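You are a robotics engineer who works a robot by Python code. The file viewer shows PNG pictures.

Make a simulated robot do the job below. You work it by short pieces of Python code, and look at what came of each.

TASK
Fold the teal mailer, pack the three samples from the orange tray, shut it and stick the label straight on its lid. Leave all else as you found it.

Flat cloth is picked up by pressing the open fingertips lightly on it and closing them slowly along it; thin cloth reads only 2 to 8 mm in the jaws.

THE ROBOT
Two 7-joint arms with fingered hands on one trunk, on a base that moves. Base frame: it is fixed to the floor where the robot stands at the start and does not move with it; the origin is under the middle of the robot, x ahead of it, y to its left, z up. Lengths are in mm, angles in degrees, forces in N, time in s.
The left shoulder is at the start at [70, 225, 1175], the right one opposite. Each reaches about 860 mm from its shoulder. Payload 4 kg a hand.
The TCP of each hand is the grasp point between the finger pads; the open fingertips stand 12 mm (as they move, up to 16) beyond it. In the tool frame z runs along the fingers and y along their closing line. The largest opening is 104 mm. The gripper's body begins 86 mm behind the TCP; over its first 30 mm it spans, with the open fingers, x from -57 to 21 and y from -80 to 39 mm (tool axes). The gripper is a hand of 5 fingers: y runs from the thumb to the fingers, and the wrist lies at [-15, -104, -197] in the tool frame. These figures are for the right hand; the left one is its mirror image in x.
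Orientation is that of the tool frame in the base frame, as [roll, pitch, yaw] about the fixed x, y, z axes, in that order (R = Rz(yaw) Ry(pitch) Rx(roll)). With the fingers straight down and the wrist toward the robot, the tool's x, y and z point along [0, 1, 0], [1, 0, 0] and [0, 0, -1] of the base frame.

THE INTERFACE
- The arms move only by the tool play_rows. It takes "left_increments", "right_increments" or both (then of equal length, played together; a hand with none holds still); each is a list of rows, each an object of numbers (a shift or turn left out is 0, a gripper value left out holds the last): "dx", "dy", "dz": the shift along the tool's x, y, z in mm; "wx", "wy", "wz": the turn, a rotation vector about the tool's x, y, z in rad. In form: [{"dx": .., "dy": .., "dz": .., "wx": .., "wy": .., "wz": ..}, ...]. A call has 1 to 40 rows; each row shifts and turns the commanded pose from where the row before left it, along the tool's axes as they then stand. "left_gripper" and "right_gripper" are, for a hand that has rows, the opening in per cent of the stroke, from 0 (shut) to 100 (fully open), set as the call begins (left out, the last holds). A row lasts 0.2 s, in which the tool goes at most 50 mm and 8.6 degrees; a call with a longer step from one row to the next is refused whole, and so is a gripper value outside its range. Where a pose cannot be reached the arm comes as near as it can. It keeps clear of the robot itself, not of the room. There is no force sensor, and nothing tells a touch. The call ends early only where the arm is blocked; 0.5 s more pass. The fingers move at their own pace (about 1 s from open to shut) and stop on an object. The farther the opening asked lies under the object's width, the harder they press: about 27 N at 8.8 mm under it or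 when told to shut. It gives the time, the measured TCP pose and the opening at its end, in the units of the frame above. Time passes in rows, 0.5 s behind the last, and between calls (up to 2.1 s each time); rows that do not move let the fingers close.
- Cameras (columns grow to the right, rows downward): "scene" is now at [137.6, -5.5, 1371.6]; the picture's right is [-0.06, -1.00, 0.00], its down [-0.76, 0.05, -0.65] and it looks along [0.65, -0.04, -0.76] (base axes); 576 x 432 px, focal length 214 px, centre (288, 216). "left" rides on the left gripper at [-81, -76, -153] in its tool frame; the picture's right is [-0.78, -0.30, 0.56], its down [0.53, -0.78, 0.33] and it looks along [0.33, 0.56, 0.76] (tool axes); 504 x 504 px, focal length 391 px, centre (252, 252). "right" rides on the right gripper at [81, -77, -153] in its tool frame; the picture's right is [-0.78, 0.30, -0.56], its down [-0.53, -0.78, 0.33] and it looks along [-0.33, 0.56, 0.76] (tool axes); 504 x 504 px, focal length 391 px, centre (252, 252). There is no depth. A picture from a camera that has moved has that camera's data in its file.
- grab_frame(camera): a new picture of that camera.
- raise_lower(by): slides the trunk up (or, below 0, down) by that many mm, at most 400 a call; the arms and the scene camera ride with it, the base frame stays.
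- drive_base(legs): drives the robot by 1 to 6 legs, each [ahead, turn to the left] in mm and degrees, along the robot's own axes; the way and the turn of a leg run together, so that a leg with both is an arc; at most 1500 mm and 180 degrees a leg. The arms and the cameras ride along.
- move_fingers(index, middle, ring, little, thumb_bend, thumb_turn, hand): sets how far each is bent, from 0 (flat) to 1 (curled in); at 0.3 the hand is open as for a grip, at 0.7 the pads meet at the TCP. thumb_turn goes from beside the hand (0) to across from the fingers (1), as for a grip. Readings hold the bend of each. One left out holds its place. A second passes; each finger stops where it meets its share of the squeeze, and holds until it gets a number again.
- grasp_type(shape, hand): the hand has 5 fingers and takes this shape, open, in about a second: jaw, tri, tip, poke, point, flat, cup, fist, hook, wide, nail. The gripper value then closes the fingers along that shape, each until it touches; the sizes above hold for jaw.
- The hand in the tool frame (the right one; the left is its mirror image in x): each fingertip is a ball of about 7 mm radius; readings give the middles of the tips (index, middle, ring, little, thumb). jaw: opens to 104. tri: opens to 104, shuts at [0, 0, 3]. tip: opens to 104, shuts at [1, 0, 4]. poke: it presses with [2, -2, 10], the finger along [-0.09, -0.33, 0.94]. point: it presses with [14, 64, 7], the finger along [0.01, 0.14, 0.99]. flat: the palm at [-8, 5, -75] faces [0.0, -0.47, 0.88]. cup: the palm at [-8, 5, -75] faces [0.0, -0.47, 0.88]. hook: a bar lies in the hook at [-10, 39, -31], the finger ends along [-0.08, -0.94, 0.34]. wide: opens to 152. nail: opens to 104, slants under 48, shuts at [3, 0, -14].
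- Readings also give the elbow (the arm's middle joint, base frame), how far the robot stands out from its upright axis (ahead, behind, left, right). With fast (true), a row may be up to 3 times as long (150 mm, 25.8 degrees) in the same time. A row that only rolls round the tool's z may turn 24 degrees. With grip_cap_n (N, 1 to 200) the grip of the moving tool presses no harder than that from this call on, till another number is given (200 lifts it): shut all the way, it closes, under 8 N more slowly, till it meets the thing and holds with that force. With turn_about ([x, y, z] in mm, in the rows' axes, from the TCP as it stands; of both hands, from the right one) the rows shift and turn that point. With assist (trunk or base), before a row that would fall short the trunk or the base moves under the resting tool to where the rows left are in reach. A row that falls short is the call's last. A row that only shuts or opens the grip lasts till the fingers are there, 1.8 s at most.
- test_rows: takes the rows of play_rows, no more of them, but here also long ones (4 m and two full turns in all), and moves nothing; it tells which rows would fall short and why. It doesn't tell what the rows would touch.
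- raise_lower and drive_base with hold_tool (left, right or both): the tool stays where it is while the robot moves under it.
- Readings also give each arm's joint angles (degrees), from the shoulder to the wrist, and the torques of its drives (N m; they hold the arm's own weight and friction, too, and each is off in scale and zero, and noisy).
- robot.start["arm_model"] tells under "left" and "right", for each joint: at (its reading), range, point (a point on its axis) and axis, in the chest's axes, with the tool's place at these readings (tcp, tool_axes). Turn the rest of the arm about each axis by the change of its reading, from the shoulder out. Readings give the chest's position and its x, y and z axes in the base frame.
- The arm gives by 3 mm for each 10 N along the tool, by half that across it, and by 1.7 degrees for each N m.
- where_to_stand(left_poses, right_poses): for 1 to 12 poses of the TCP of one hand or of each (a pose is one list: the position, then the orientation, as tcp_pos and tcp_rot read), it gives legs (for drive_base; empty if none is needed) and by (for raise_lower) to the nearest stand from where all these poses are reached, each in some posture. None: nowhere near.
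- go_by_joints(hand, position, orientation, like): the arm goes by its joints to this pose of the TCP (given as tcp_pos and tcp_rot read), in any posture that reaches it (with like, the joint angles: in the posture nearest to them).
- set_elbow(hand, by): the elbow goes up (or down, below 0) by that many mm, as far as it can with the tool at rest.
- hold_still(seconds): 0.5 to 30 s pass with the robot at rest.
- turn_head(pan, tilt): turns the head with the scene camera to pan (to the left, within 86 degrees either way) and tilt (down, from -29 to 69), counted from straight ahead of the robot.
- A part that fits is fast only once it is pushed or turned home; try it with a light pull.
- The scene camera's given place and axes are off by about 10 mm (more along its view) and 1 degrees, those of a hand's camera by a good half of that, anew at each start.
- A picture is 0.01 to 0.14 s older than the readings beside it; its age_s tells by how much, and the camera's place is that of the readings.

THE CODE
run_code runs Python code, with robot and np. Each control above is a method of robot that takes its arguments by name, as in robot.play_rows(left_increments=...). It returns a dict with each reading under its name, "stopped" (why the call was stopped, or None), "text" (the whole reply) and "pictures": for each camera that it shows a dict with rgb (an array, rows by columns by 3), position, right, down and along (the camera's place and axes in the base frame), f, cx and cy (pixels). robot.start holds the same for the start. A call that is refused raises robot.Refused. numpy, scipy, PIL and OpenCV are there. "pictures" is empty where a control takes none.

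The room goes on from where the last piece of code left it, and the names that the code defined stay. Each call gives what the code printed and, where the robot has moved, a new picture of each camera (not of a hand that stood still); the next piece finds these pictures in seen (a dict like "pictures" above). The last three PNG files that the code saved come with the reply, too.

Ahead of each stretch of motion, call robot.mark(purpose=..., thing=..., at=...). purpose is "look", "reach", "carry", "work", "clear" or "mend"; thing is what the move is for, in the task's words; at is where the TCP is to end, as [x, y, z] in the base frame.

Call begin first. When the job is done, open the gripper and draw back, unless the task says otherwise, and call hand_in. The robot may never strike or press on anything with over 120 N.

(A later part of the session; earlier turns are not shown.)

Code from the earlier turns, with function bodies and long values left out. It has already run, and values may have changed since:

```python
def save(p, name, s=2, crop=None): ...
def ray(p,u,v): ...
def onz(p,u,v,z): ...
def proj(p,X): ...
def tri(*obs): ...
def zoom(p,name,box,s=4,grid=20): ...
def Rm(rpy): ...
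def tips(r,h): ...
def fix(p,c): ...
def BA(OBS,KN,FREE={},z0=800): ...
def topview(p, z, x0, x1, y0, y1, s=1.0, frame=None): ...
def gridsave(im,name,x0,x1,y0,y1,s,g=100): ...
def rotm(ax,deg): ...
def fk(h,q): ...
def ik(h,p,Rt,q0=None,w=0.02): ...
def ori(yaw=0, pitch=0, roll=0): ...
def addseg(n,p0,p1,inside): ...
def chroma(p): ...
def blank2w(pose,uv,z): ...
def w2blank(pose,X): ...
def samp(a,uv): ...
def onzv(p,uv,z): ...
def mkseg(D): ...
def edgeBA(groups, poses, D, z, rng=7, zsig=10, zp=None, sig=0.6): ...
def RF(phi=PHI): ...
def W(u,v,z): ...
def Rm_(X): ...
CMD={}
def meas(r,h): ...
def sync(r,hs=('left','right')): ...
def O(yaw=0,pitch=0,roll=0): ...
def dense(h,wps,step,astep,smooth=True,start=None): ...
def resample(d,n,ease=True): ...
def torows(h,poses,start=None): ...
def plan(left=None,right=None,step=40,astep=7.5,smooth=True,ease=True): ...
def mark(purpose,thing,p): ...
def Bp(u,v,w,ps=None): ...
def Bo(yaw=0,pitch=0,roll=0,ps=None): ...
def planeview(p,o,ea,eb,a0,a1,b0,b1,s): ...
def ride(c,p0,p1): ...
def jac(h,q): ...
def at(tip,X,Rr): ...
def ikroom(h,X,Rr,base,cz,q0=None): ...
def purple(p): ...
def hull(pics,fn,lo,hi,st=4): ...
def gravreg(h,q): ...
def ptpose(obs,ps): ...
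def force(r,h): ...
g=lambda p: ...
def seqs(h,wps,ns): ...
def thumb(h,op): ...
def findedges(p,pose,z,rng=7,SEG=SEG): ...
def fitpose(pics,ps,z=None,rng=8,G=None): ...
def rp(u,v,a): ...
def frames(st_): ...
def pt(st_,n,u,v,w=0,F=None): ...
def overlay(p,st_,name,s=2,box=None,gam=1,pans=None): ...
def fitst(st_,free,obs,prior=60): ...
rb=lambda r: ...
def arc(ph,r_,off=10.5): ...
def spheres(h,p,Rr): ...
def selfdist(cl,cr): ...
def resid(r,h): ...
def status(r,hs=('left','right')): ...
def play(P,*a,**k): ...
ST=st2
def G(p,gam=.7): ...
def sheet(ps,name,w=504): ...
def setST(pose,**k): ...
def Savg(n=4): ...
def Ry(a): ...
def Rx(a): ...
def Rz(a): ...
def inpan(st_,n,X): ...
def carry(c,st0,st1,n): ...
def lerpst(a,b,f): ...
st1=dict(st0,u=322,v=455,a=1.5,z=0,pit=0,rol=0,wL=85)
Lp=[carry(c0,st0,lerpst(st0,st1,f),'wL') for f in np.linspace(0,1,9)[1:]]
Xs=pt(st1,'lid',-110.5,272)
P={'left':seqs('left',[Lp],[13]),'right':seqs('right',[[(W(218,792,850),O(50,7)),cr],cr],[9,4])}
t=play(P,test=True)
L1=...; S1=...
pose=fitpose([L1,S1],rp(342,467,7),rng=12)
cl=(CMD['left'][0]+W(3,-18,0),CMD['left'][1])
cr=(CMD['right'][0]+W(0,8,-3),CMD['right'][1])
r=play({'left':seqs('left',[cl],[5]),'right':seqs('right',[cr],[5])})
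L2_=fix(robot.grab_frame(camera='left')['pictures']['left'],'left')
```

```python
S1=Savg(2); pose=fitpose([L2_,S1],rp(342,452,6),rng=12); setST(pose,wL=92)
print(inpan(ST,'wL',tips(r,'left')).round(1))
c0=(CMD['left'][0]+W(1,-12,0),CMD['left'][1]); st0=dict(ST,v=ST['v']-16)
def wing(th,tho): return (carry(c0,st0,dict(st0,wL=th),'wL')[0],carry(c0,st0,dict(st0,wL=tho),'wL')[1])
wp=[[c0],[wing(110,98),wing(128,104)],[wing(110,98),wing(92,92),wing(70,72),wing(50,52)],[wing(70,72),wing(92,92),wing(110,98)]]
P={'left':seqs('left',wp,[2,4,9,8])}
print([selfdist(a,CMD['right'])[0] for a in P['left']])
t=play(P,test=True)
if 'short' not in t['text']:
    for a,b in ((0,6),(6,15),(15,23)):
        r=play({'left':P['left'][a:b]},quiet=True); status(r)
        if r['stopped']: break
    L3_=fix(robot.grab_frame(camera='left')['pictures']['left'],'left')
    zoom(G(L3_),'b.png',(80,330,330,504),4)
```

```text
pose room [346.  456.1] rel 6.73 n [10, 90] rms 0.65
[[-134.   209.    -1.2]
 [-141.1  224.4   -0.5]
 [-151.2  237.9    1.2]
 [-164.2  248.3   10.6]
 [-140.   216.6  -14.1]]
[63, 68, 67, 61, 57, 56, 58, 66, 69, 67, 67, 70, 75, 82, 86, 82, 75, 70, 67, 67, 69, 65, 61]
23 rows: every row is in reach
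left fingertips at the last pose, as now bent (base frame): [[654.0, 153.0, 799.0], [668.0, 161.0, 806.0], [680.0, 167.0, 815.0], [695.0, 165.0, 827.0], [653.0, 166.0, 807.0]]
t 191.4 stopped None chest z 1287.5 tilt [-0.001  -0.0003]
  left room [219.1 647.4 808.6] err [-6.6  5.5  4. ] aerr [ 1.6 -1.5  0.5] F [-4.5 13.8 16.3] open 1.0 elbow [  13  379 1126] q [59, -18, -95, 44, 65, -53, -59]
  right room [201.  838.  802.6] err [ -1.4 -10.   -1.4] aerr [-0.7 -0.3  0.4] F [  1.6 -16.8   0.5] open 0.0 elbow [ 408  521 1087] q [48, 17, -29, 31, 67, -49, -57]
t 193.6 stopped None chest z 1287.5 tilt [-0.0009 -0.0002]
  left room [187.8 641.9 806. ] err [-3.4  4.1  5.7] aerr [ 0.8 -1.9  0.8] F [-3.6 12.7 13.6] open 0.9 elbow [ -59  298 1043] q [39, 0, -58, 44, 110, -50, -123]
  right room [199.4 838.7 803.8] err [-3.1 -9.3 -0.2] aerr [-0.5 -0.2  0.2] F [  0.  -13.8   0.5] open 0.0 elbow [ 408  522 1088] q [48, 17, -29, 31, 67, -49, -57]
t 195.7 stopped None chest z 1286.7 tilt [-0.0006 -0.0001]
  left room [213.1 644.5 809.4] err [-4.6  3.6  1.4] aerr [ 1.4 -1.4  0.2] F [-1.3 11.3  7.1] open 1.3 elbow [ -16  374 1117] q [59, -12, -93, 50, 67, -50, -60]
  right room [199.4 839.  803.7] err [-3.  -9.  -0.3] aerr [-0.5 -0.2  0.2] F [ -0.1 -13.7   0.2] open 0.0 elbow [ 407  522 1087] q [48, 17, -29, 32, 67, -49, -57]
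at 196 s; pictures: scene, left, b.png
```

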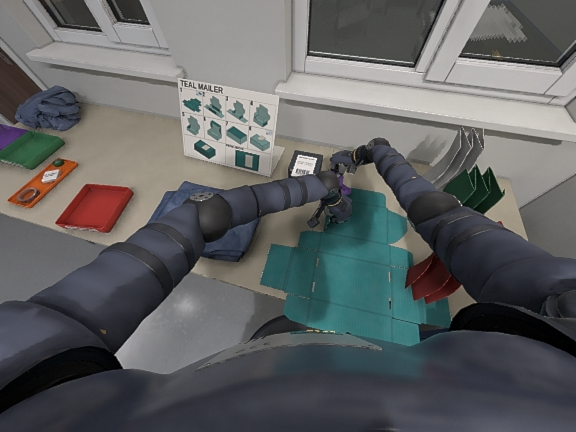

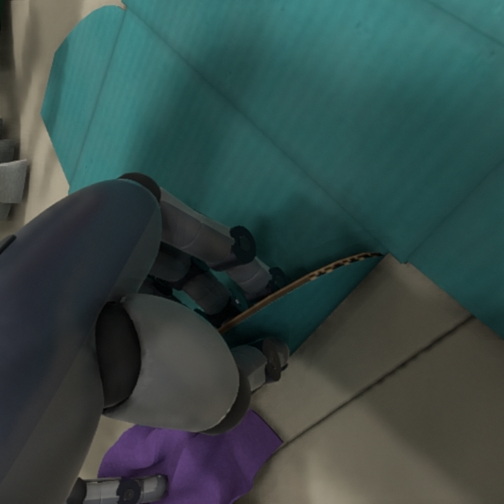

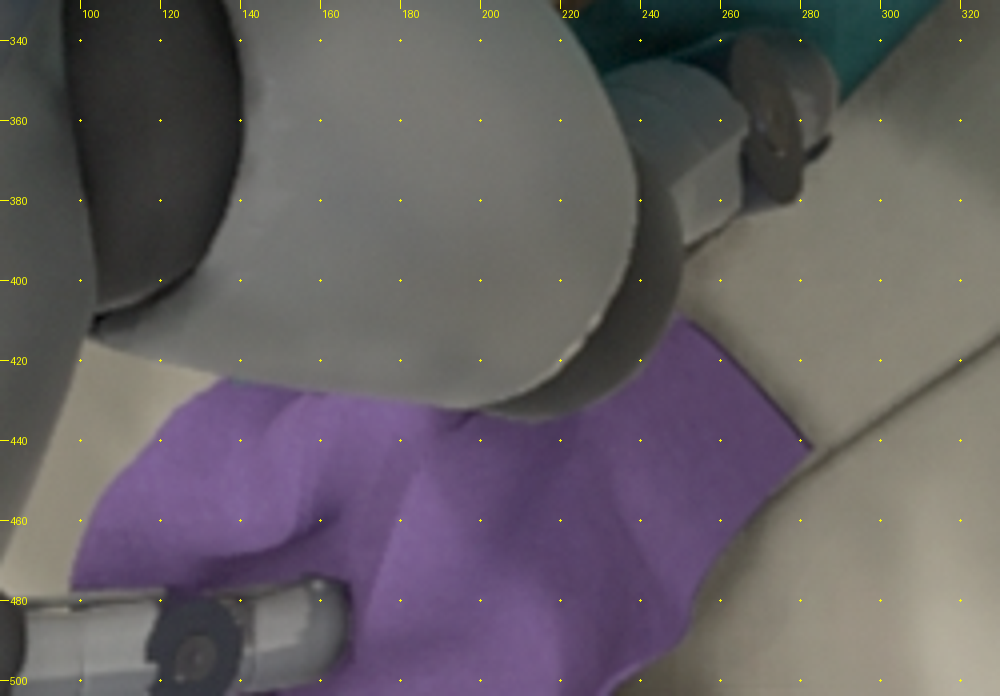

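```python
S1=Savg(2); pose3=fitpose([L3_,S1],rp(332,452,2),rng=14)
p1=rp(342.7,464.7,5.93); p2=rp(346,456.1,6.73)
for Lx,ps,pp in ((L1,p1,[(281,453),(256,396)]),(L2_,p2,[(276,453),(253,397)]),(L3_,pose3,[(283,442),(250,408)])):
    print([w2blank(ps,onz(Lx,*q,781)).round(1).tolist() for q in pp])
print(w2blank(pose3,meas(r,'right')[0]),w2blank(pose3,meas(r,'left')[0]))
pose=pose3; setST(pose,wL=110)
overlay(L3_,ST,'a.png',2,gam=.7)
R1=fix(robot.grab_frame(camera='right')['pictures']['right'],'right'); overlay(R1,ST,'b.png',2,gam=.7)
```

```text
pose room [329.1 437.9] rel 2.79 n [10, 85] rms 0.52
[[[-152.2, 287.0]], [[-121.1, 277.5]]]
[[[-147.9, 287.9]], [[-117.8, 277.2]]]
[[[-144.8, 276.1]], [[-119.3, 282.1]]]
[[-110.02596839  406.85586383]] [[-105.73905109  211.97769076]]
at 196 s; pictures: a.png, b.png
```

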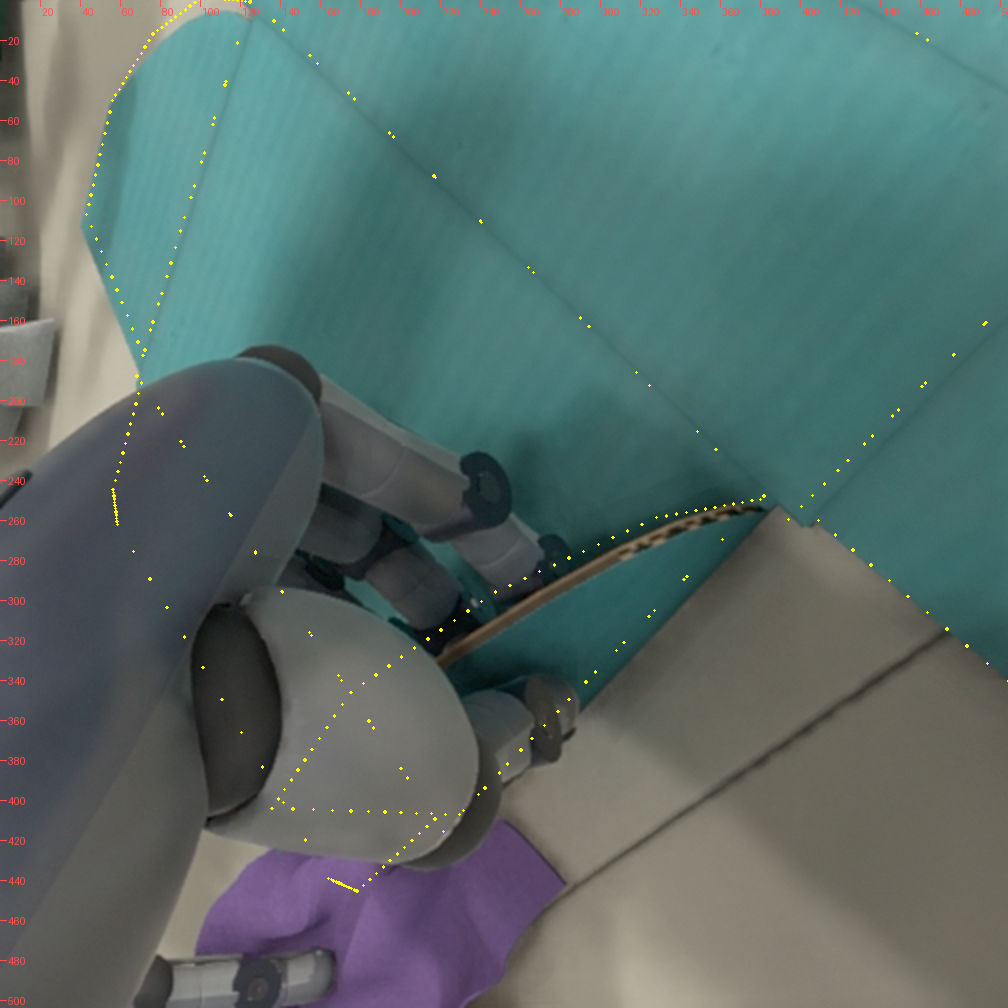

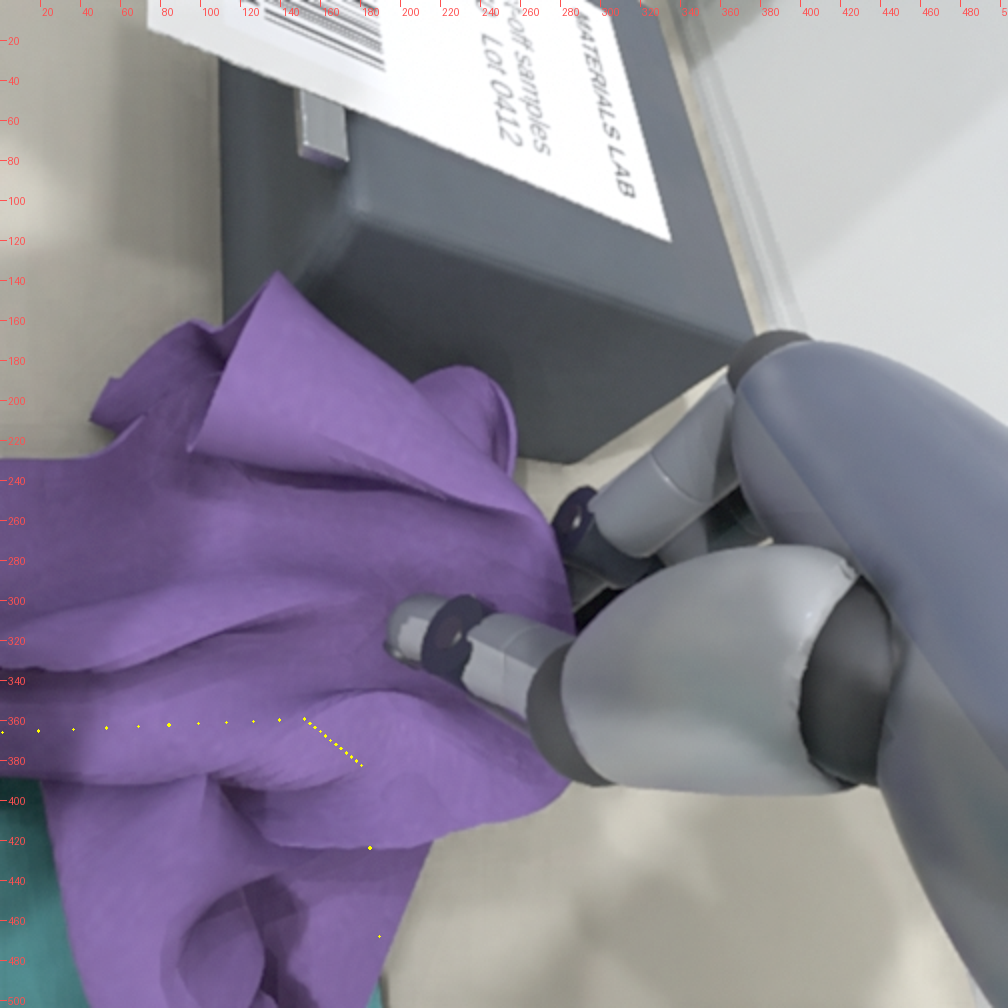

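```python
c0=(meas(r,'left')[0]+W(0,-12,-3),CMD['left'][1]); st0=dict(ST,v=ST['v']-6,wL=106)
def wing(th,tho,dv=0): return (carry(c0,st0,dict(st0,wL=th),'wL')[0]+W(0,dv,0),carry(c0,st0,dict(st0,wL=tho+8),'wL')[1])
wp=[[wing(122,103)],[wing(106,98),wing(90,90,-1),wing(70,72,-2),wing(50,52,-3)],[wing(70,72,-4),wing(92,92,-5),wing(110,99,-6),wing(122,103,-6)]]
P={'left':seqs('left',wp,[2,8,8]),'right':seqs('right',[(CMD['right'][0]+W(0,4,0),CMD['right'][1]),(CMD['right'][0]+W(0,10,0),CMD['right'][1])],[2,16])}
print([selfdist(a,b)[0] for a,b in zip(P['left'],P['right'])])
t=play(P,test=True)
if 'short' not in t['text']:
    r=play(P)
    L3_=fix(robot.grab_frame(camera='left')['pictures']['left'],'left'); S1=Savg(2)
    pose=fitpose([L3_,S1],rp(326,428,2),rng=14); setST(pose,wL=118)
    print(w2blank(pose,meas(r,'right')[0]),w2blank(pose,meas(r,'left')[0]))
    overlay(L3_,ST,'b.png',4,(80,330,330,504),gam=.7)
```

```text
[66, 71, 73, 80, 79, 78, 81, 85, 92, 96, 93, 87, 84, 83, 85, 89, 84, 83]
18 rows: every row is in reach
left fingertips at the last pose, as now bent (base frame): [[636.0, 146.0, 796.0], [655.0, 155.0, 803.0], [669.0, 159.0, 812.0], [684.0, 157.0, 823.0], [642.0, 160.0, 805.0]]
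right fingertips at the last pose, as now bent (base frame): [[824.0, 288.0, 802.0], [840.0, 278.0, 807.0], [857.0, 290.0, 806.0], [872.0, 292.0, 818.0], [809.0, 282.0, 803.0]]
t 199.6 stopped None chest z 1287.4 tilt [ 0.0002 -0.0004]
  left room [213.9 635.7 805.8] err [-6.   8.9  1.6] aerr [ 1.5 -1.6  0.5] F [-2.8 17.4  9.3] open 0.6 elbow [  -9  373 1118] q [58, -13, -94, 51, 61, -54, -55]
  right room [200.9 848.4 800.1] err [-1.5 -9.6 -3.9] aerr [-1.  -0.2  0.7] F [  0.4 -21.9   0.5] open 0.0 elbow [ 387  534 1108] q [53, 14, -28, 21, 69, -48, -64]
pose room [324.3 437.5] rel 2.94 n [9, 83] rms 0.62
[[-102.1814482   416.69765701]] [[-100.06136248  203.59846594]]
at 200 s; pictures: scene, right, left, b.png
```

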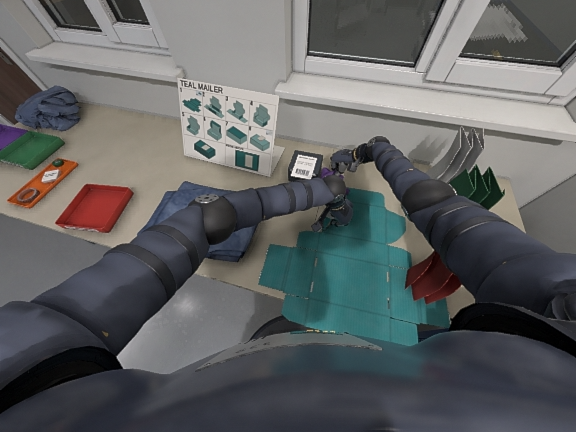

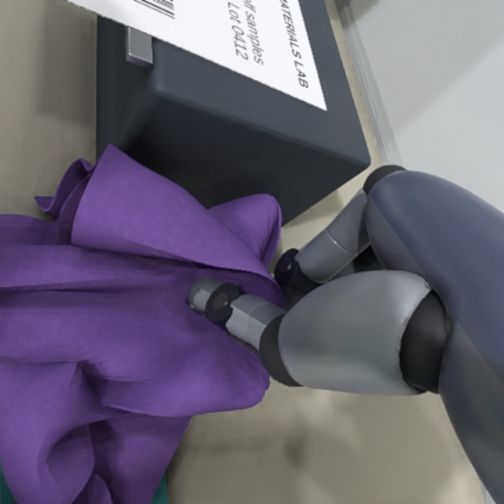

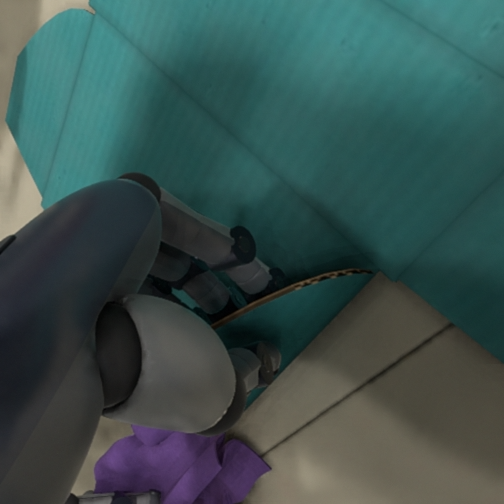

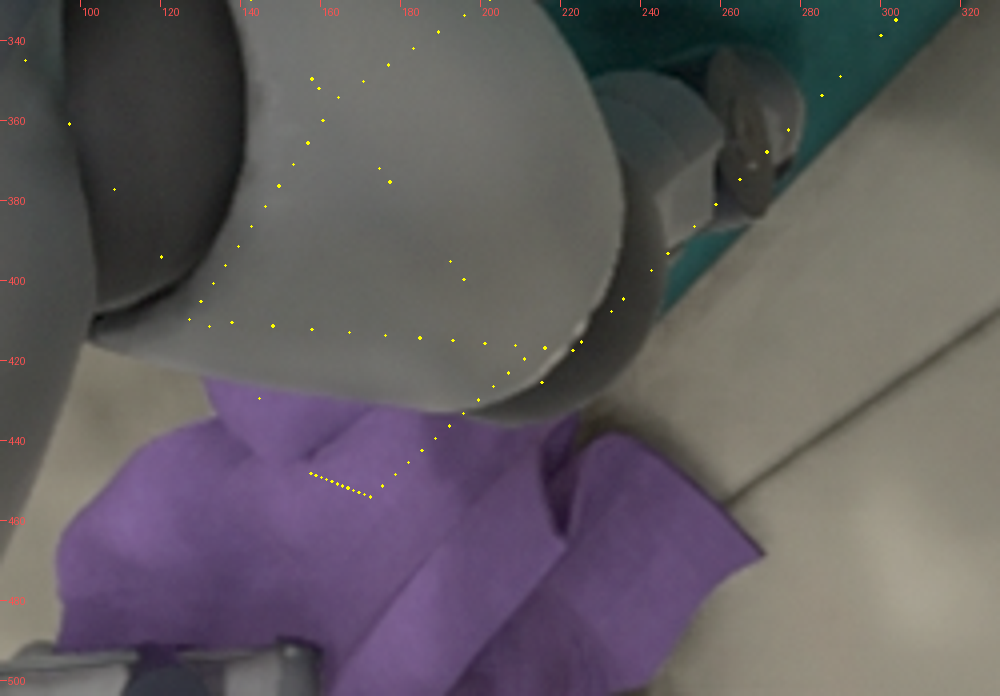

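```python
T=tips(r,'left')
for th in (100,110,120,130): print(th,inpan(dict(ST,wL=th),'wL',T)[[0,1,4]].round(1).tolist())
print(inpan(ST,'lid',T).round(1))
obs=[(L3_,('lid',-110.5,157),(376,273)),(L3_,('lid',110.5,157),(96,12)),(L3_,('lid',110.5,297),(44,207)),(L3_,('lid',-110.5,240),(245,408)),(L3_,('wR',177,275),(6,120)),
(S1,('iL',-280,-70.6),(259,284)),(S1,('iL',-280,70.6),(270,244))]
overlay(L3_,ST,'b.png',2,gam=.7); overlay(S1,ST,'a.png',4,(230,140,460,360))
```

```text
100 [[-130.1, 193.6, 7.5], [-136.5, 215.0, 9.9], [-139.4, 210.8, -1.6]]
110 [[-131.1, 193.6, 4.0], [-137.8, 215.0, 5.2], [-138.7, 210.8, -6.6]]
120 [[-131.5, 193.6, 0.4], [-138.3, 215.0, 0.4], [-137.1, 210.8, -11.4]]
130 [[-131.2, 193.6, -3.3], [-138.0, 215.0, -4.4], [-134.8, 210.8, -15.9]]
[[ -99.7  193.6   18. ]
 [ -96.2  215.    23.9]
 [ -91.2  228.3   33.6]
 [ -81.8  238.4   45.6]
 [-107.1  210.8   28.8]]
at 200 s; pictures: b.png, a.png
```

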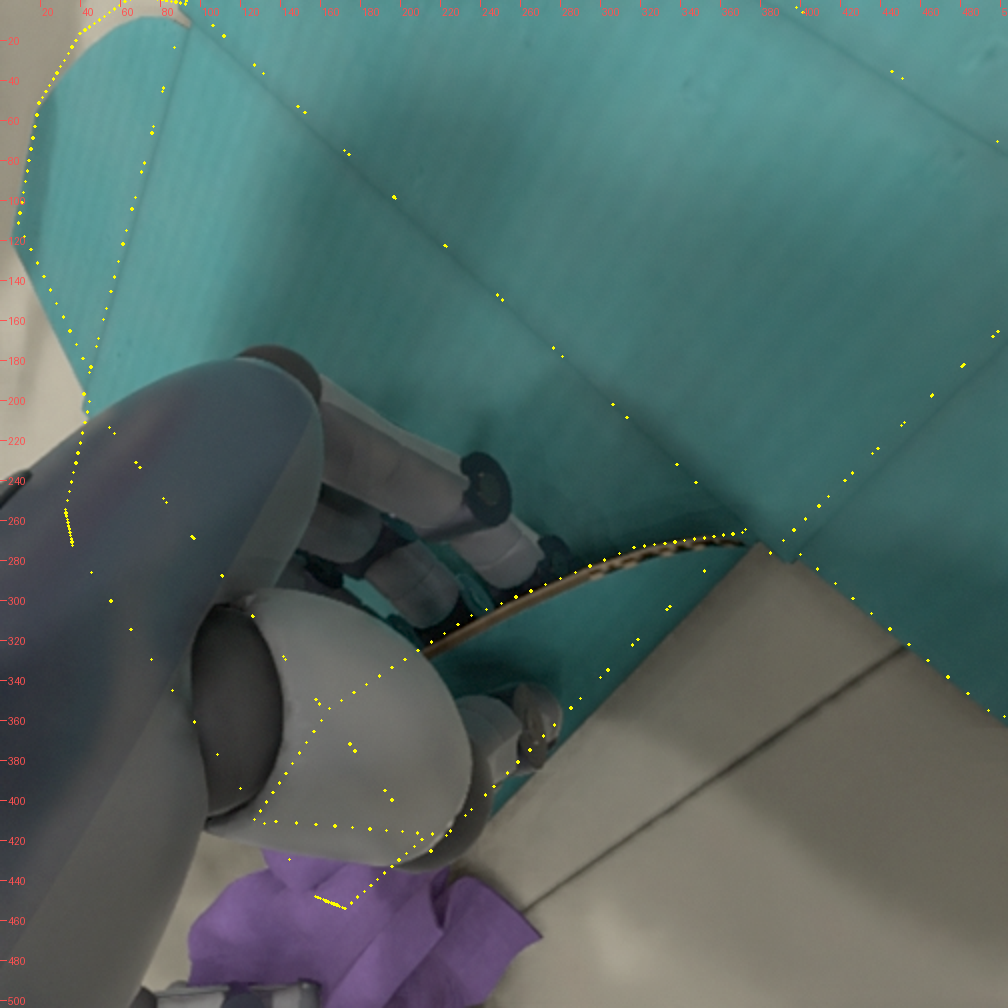

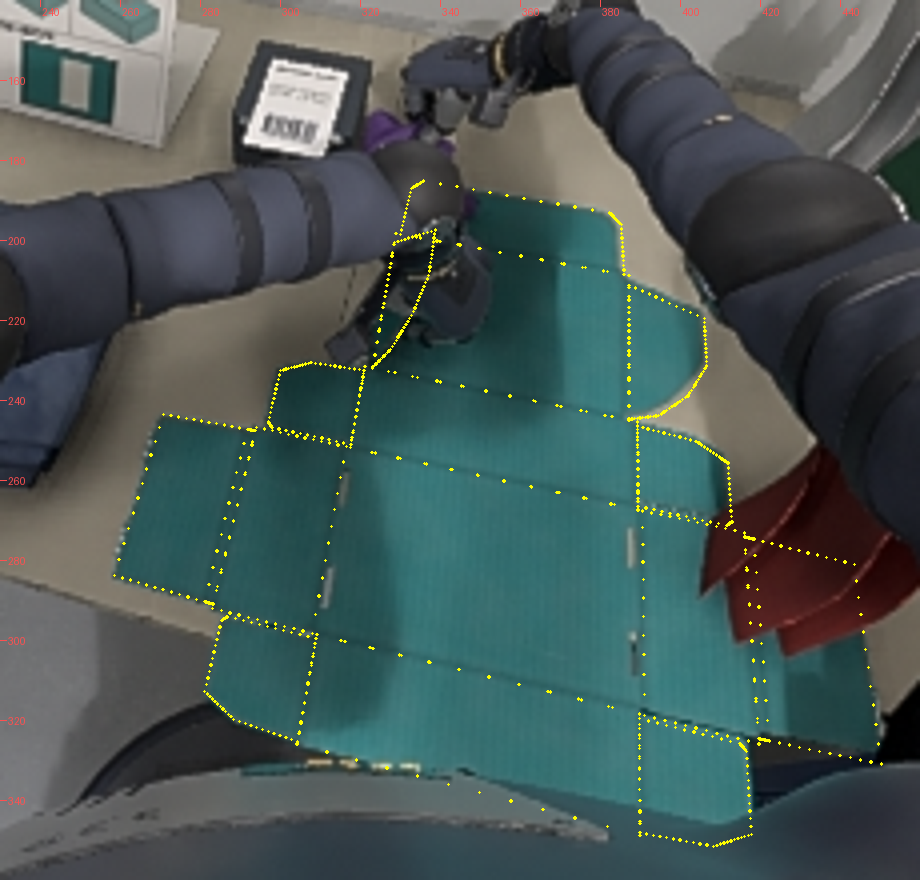

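```python
c0=CMD['left']; st0=dict(ST,wL=115)
cl=(c0[0]+W(11,2,-11),carry(c0,st0,dict(st0,wL=128),'wL')[1])
P={'left':seqs('left',[cl,cl],[5,2])}
print([selfdist(a,CMD['right'])[0] for a in P['left']])
t=play(P,test=True)
if 'short' not in t['text']:
    r=play(P)
    L3_=fix(robot.grab_frame(camera='left')['pictures']['left'],'left'); S1=Savg(2)
    pose=fitpose([L3_,S1],pose,rng=14); setST(pose,wL=145)
    print(w2blank(pose,meas(r,'right')[0]),inpan(ST,'lid',tips(r,'left')).round(1))
    overlay(L3_,ST,'b.png',2,gam=.7)
```

```text
[82, 82, 82, 84, 85, 85, 85]
7 rows: left hand would fall short: row 3, 4 (row 3: the arm would meet the robot's body; short by 4.0 mm and 3.0 degrees; the last pose is in reach with the trunk moved by -150.0 mm; with assist the robot looks for a place from which the rows are in reach)
left fingertips at the last pose, as now bent (base frame): [[643.0, 138.0, 786.0], [663.0, 146.0, 790.0], [678.0, 149.0, 797.0], [694.0, 145.0, 808.0], [654.0, 152.0, 797.0]]
at 200 s; pictures: scene
```

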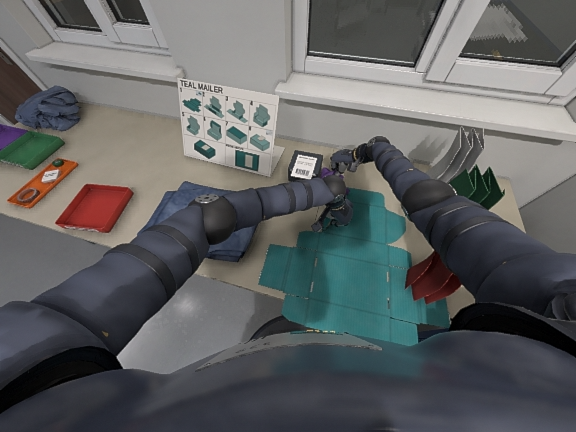

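```python
cl=(c0[0]+W(12,2,-10),c0[1])
P={'left':seqs('left',[cl,cl],[5,2])}
t=play(P,test=True)
if 'short' not in t['text']:
    r=play(P)
    L3_=fix(robot.grab_frame(camera='left')['pictures']['left'],'left'); S1=Savg(2)
    pose=fitpose([L3_,S1],pose,rng=14); setST(pose,wL=140)
    print(w2blank(pose,meas(r,'right')[0]),inpan(ST,'lid',tips(r,'left')).round(1))
    overlay(L3_,ST,'b.png',2,gam=.7)
```

```text
7 rows: every row is in reach
left fingertips at the last pose, as now bent (base frame): [[644.0, 136.0, 787.0], [664.0, 145.0, 792.0], [678.0, 149.0, 801.0], [692.0, 147.0, 814.0], [654.0, 152.0, 797.0]]
t 201.8 stopped None chest z 1288.1 tilt [-0.0012 -0.0001]
  left room [224.6 634.2 799.5] err [-7.4  5.3  5.3] aerr [ 1.3 -0.9  0.3] F [-7.7 14.6 16.8] open 0.0 elbow [  10  372 1112] q [57, -16, -94, 47, 61, -53, -56]
pose room [326.2 438.8] rel 3.26 n [2, 85] rms 0.24
[[-101.34684119  416.11786933]] [[-92.2 192.6  13.1]
 [-86.9 211.6  18.9]
 [-79.4 224.9  25.8]
 [-68.4 237.8  37.4]
 [-99.4 210.5  24.9]]
at 202 s; pictures: scene, left, b.png
```

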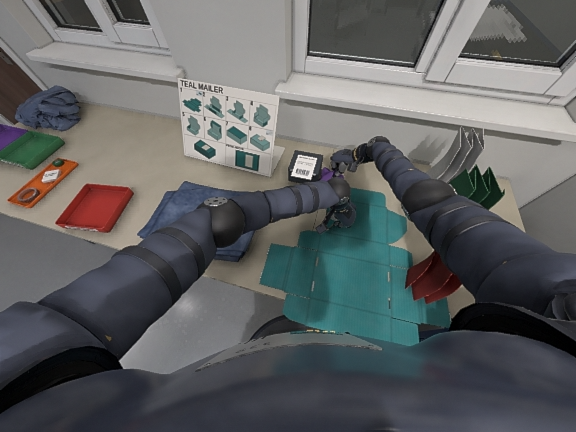

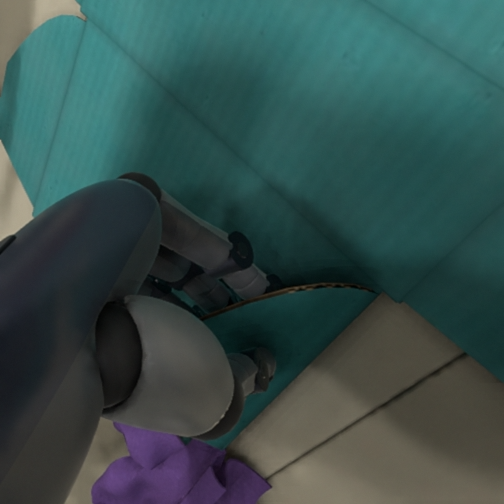

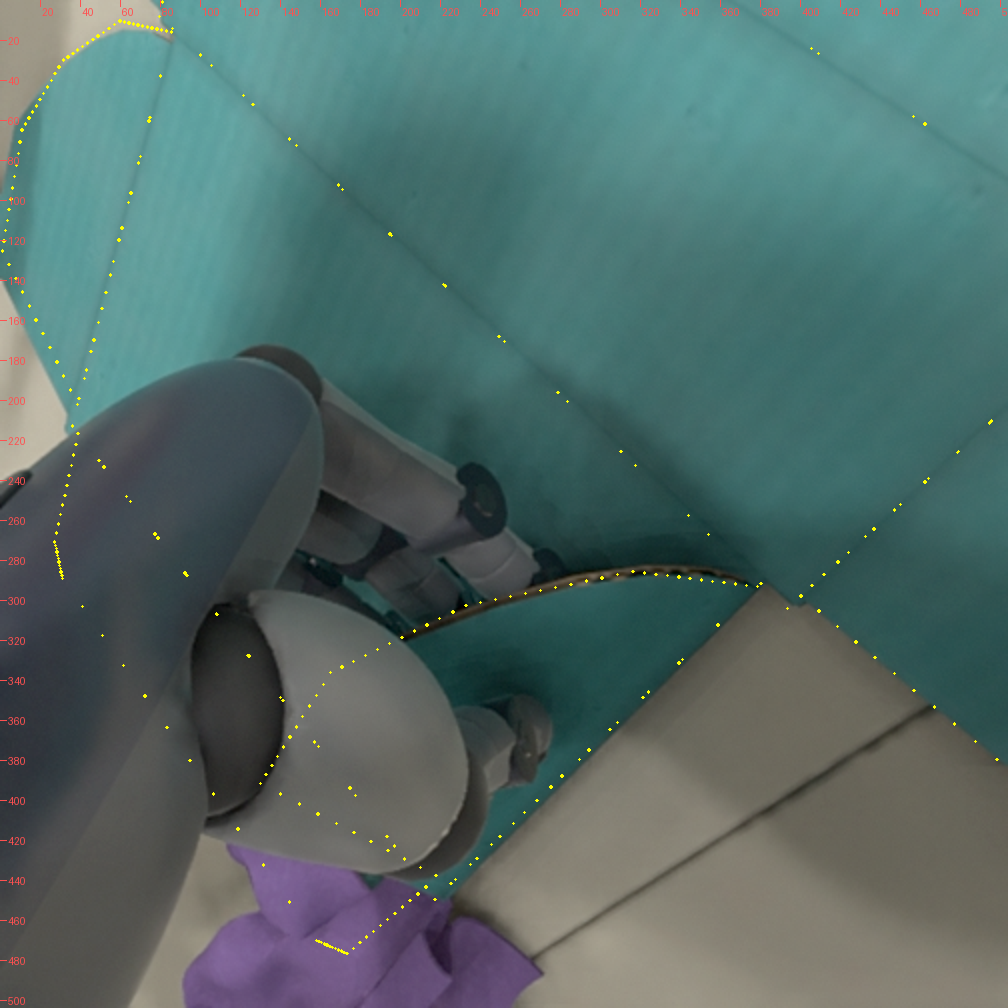

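```python
status(r)
Ls=[robot.grab_frame(camera='left')['pictures']['left'] for i in range(4)]
La_=dict(L3_); La_['rgb']=np.mean([s['rgb'] for s in Ls],0).astype(np.uint8)
zoom(G(La_,.55),'a.png',(170,390,300,504),8,10)
for v in (250,260,272,285,297,308): print(v,proj(La_,Bp(-111.5,v,0)).round())
R1=fix(robot.grab_frame(camera='right')['pictures']['right'],'right'); overlay(R1,ST,'b.png',2,gam=.7)
```

```text
t 201.8 stopped None chest z 1288.1 tilt [-0.0012 -0.0001]
  left room [224.6 634.2 799.5] err [-7.4  5.3  5.3] aerr [ 1.3 -0.9  0.3] F [-7.7 14.6 16.8] open 0.0 elbow [  10  372 1112] q [57, -16, -94, 47, 61, -53, -56]
  right room [201.4 848.5 802.4] err [-1.  -9.5 -1.6] aerr [-0.8 -0.2  0.5] F [  0.4 -18.2  -0.6] open 0.0 elbow [ 387  534 1108] q [53, 14, -28, 21, 69, -48, -64]
250 [266. 405.]
260 [257. 414.]
272 [247. 424.]
285 [236. 434.]
297 [227. 443.]
308 [219. 451.]
at 202 s; pictures: a.png, b.png
```

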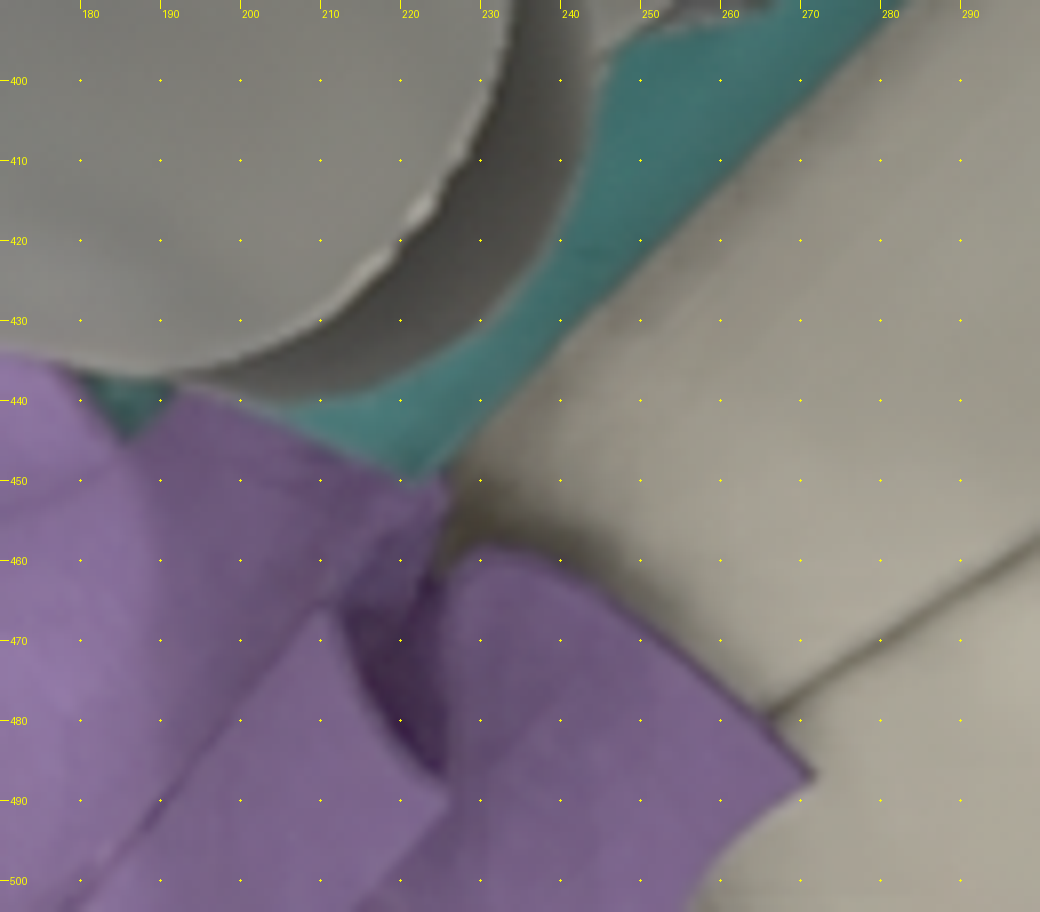

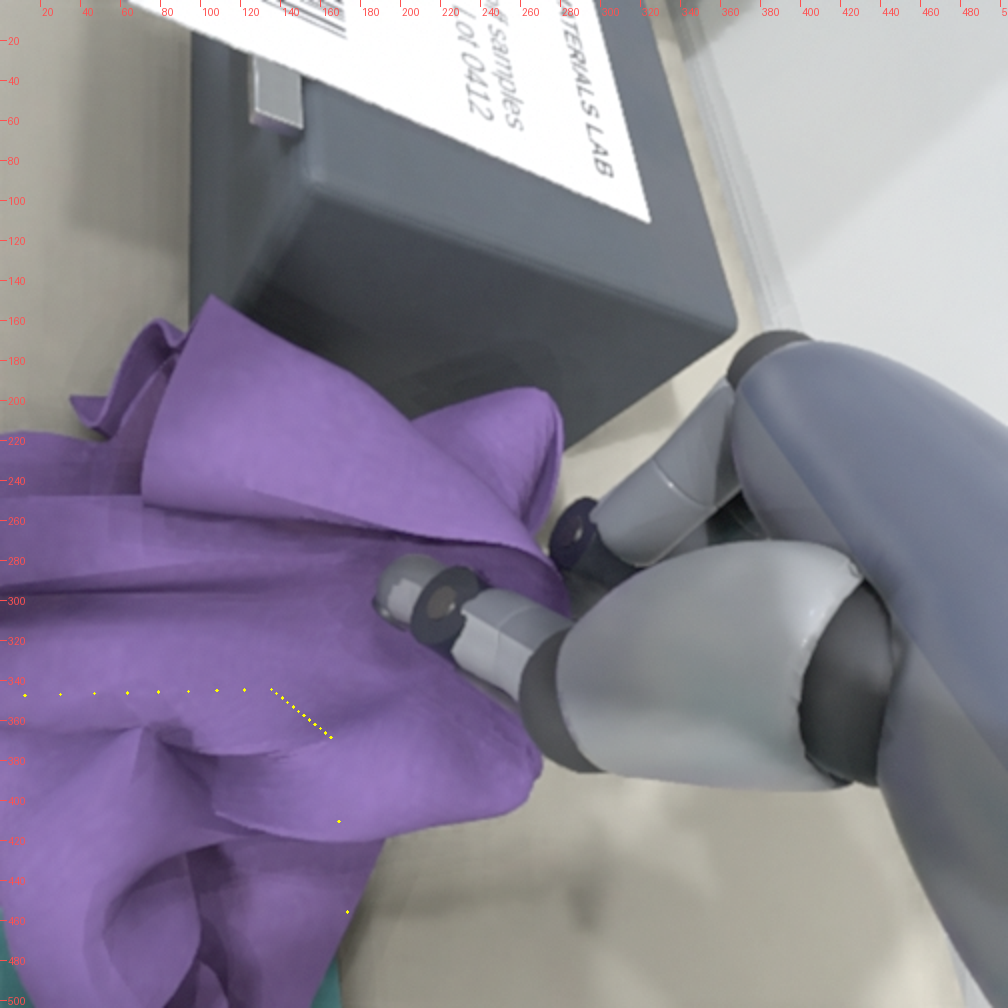

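```python
st0=dict(ST,wL=140); m0=meas(r,'left'); c0=(m0[0],CMD['left'][1])
def wing(th,tho,d=(0,-6,-3)): return (carry(c0,st0,dict(st0,wL=th),'wL')[0]+W(*d),carry(c0,st0,dict(st0,wL=140-(112-tho)),'wL')[1])
print(Rm_(c0[1][:,2]),Rm_(c0[1][:,1]))
wp=[[wing(120,108,(3,-6,-3)),wing(95,95),wing(70,72),wing(45,55),wing(35,50,(-2,-6,-2))]]
P={'left':seqs('left',wp,[10])}
print([Rm_(p[0]).round().tolist() for p in P['left']])
t=play(P,test=True)
if 'short' not in t['text']:
    r=play(P); status(r,['right'])
    L3_=fix(robot.grab_frame(camera='left')['pictures']['left'],'left'); S1=Savg(4)
    pose=fitpose([L3_,S1],pose,rng=14); setST(pose,wL=40)
    print(w2blank(pose,meas(r,'right')[0]),inpan(ST,'lid',tips(r,'left')).round(1))
    overlay(L3_,ST,'b.png',2,gam=.6); zoom(S1,'a.png',(305,165,365,220),16,10)
```

```text
[-0.40070865  0.33129789 -0.85420974] [ 0.89223093 -0.07078401 -0.44599731]
[[227.0, 628.0, 798.0], [216.0, 628.0, 803.0], [208.0, 627.0, 805.0], [203.0, 627.0, 805.0], [199.0, 627.0, 804.0], [196.0, 627.0, 804.0], [192.0, 626.0, 802.0], [188.0, 626.0, 799.0], [183.0, 626.0, 795.0], [179.0, 626.0, 794.0]]
10 rows: every row is in reach
left fingertips at the last pose, as now bent (base frame): [[617.0, 178.0, 787.0], [632.0, 190.0, 794.0], [642.0, 200.0, 804.0], [648.0, 212.0, 819.0], [624.0, 198.0, 787.0]]
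t 204.6 stopped None chest z 1286.9 tilt [-0.0004 -0.0006]
  left room [178.9 633.  802.1] err [-0.5  7.2  8.4] aerr [ 0.9 -2.2  0.5] F [-0.6 17.9 16.4] open 0.9 elbow [ -42  313 1051] q [41, -4, -54, 26, 125, -64, -138]
t 204.6 stopped None chest z 1286.9 tilt [-0.0004 -0.0006]
  right room [201.4 848.6 802.2] err [-1.  -9.5 -1.8] aerr [-0.9 -0.1  0.5] F [ -0.1 -19.7   0.2] open 0.0 elbow [ 387  533 1108] q [53, 14, -28, 21, 69, -48, -64]
pose room [321.2 440.1] rel 3.45 n [4, 88] rms 0.76
[[-94.98878978 414.94750111]] [[-123.3  190.4   17. ]
 [-127.7  211.6   24.2]
 [-134.8  224.6   33.9]
 [-141.2  235.2   47.9]
 [-137.1  207.4   16.8]]
at 206 s; pictures: scene, left, b.png, a.png
```

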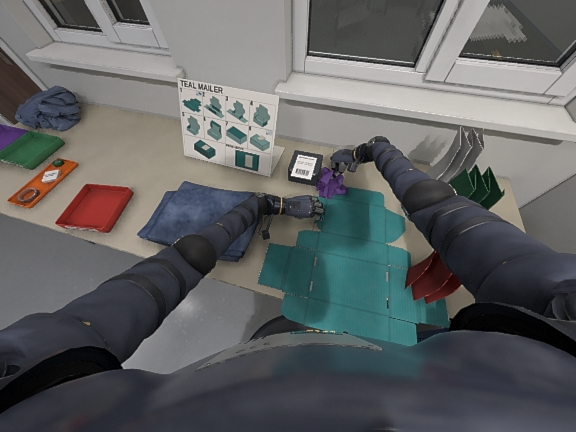

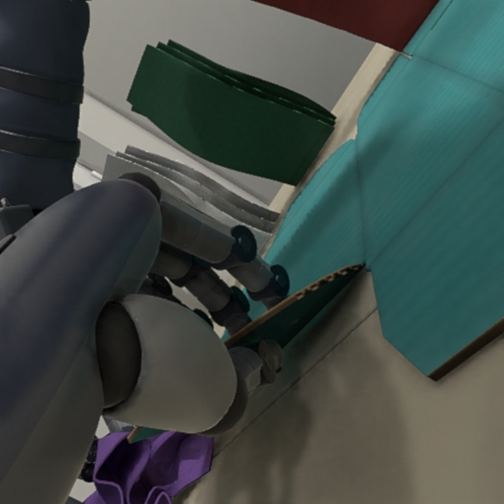

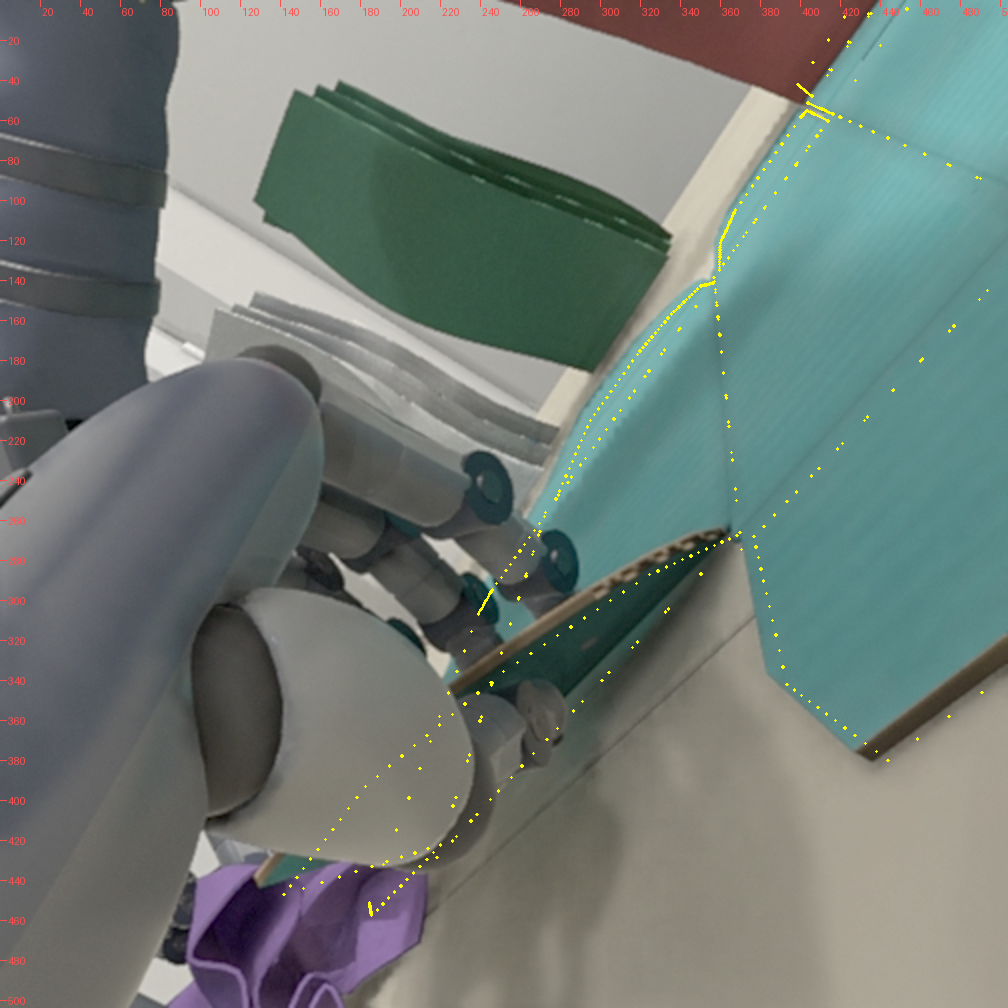

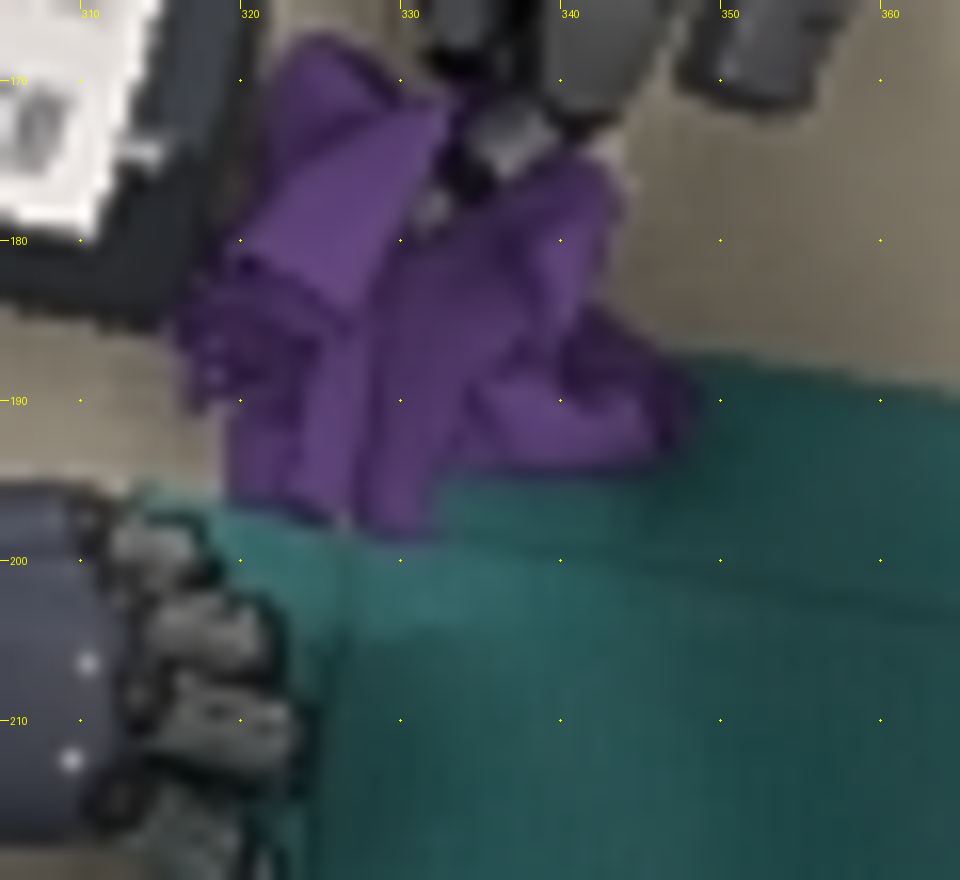

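```python
cl=(meas(r,'left')[0]+W(0,0,-1),CMD['left'][1]); cr=(W(205,800,828),O(50,6))
P={'left':seqs('left',[cl],[5]),'right':seqs('right',[cr],[5])}
print([selfdist(a,b)[0] for a,b in zip(P['left'],P['right'])])
r=play(P)
R1=fix(robot.grab_frame(camera='right')['pictures']['right'],'right'); S1=Savg(4)
L3_=fix(robot.grab_frame(camera='left')['pictures']['left'],'left')
pose=fitpose([L3_,S1],pose,rng=14); setST(pose,wL=50)
overlay(R1,ST,'a.png',4,(0,230,270,504),gam=.7)
```

```text
[112, 99, 88, 79, 76]
t 207.2 stopped None chest z 1289.3 tilt [-0.0006 -0.0005]
  left room [178.3 630.5 802.4] err [-0.6 -2.5  1.3] aerr [-0.  -1.8 -0. ] F [ 0.2 -0.5  9. ] open 1.5 elbow [ -50  314 1052] q [43, -3, -63, 27, 134, -62, -138]
  right room [204.5 796.3 829.2] err [-0.5 -3.7  1.2] aerr [ 0.1  0.1 -0.2] F [ 0.1 -0.1  0.1] open 0.0 elbow [ 487  473 1047] q [33, 27, -32, 67, 50, -45, -18]
pose room [324.  438.9] rel 4.4 n [6, 84] rms 0.5
at 207 s; pictures: scene, right, a.png
```

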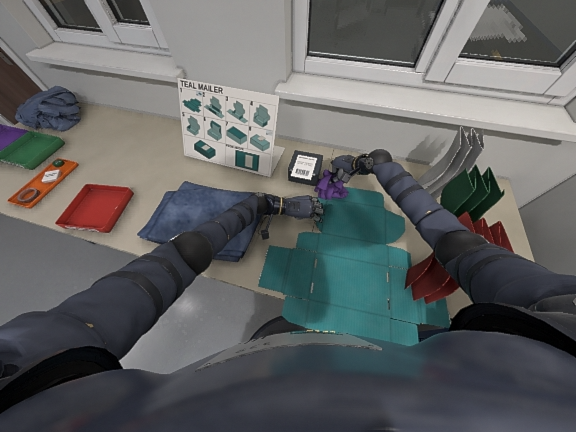

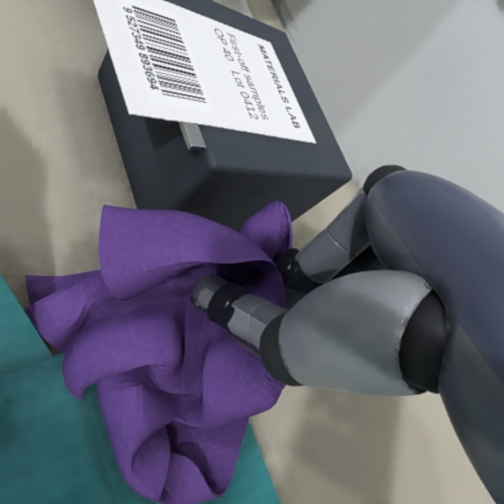

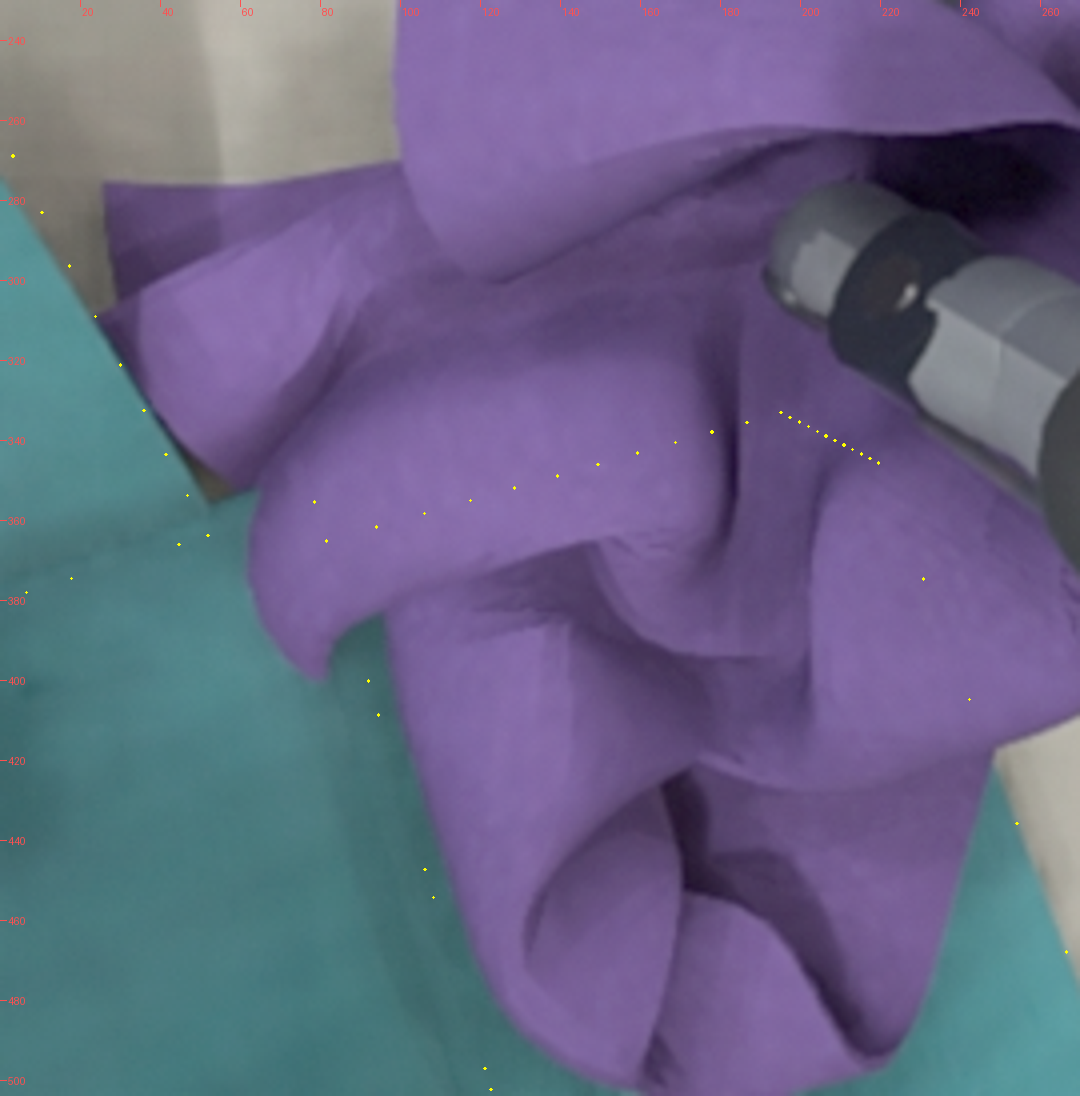

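```python
cl=(CMD['left'][0]+W(0,0,32),CMD['left'][1]); cr=(W(207,846,812),O(52,6))
P={'left':seqs('left',[cl,cl],[3,4]),'right':seqs('right',[CMD['right'],cr],[2,5])}
print([selfdist(a,b)[0] for a,b in zip(P['left'],P['right'])])
mark('mend','purple cloth snagged in the mailer',cr[0])
r=play(P)
S1=Savg(4); zoom(S1,'a.png',(305,160,365,215),16,10)
L3_=fix(robot.grab_frame(camera='left')['pictures']['left'],'left'); zoom(G(L3_,.55),'b.png',(80,330,330,504),4)
```

```text
[68, 61, 55, 58, 63, 69, 72]
t 209.1 stopped None chest z 1288.4 tilt [0.0003 0.0001]
  left room [175.3 634.8 830.9] err [-3.6  1.8 -2.2] aerr [ 0.5 -1.3  0.5] F [-0.4  8.5 -1.3] open 1.3 elbow [ -83  299 1049] q [42, 3, -64, 41, 132, -57, -130]
  right room [205.8 838.6 813.7] err [-1.2 -7.4  1.7] aerr [-0.6 -0.1  0.2] F [ -0.6 -11.5   1.2] open 0.0 elbow [ 446  502 1066] q [42, 22, -32, 47, 61, -43, -37]
at 209 s; pictures: scene, right, left, a.png, b.png
```

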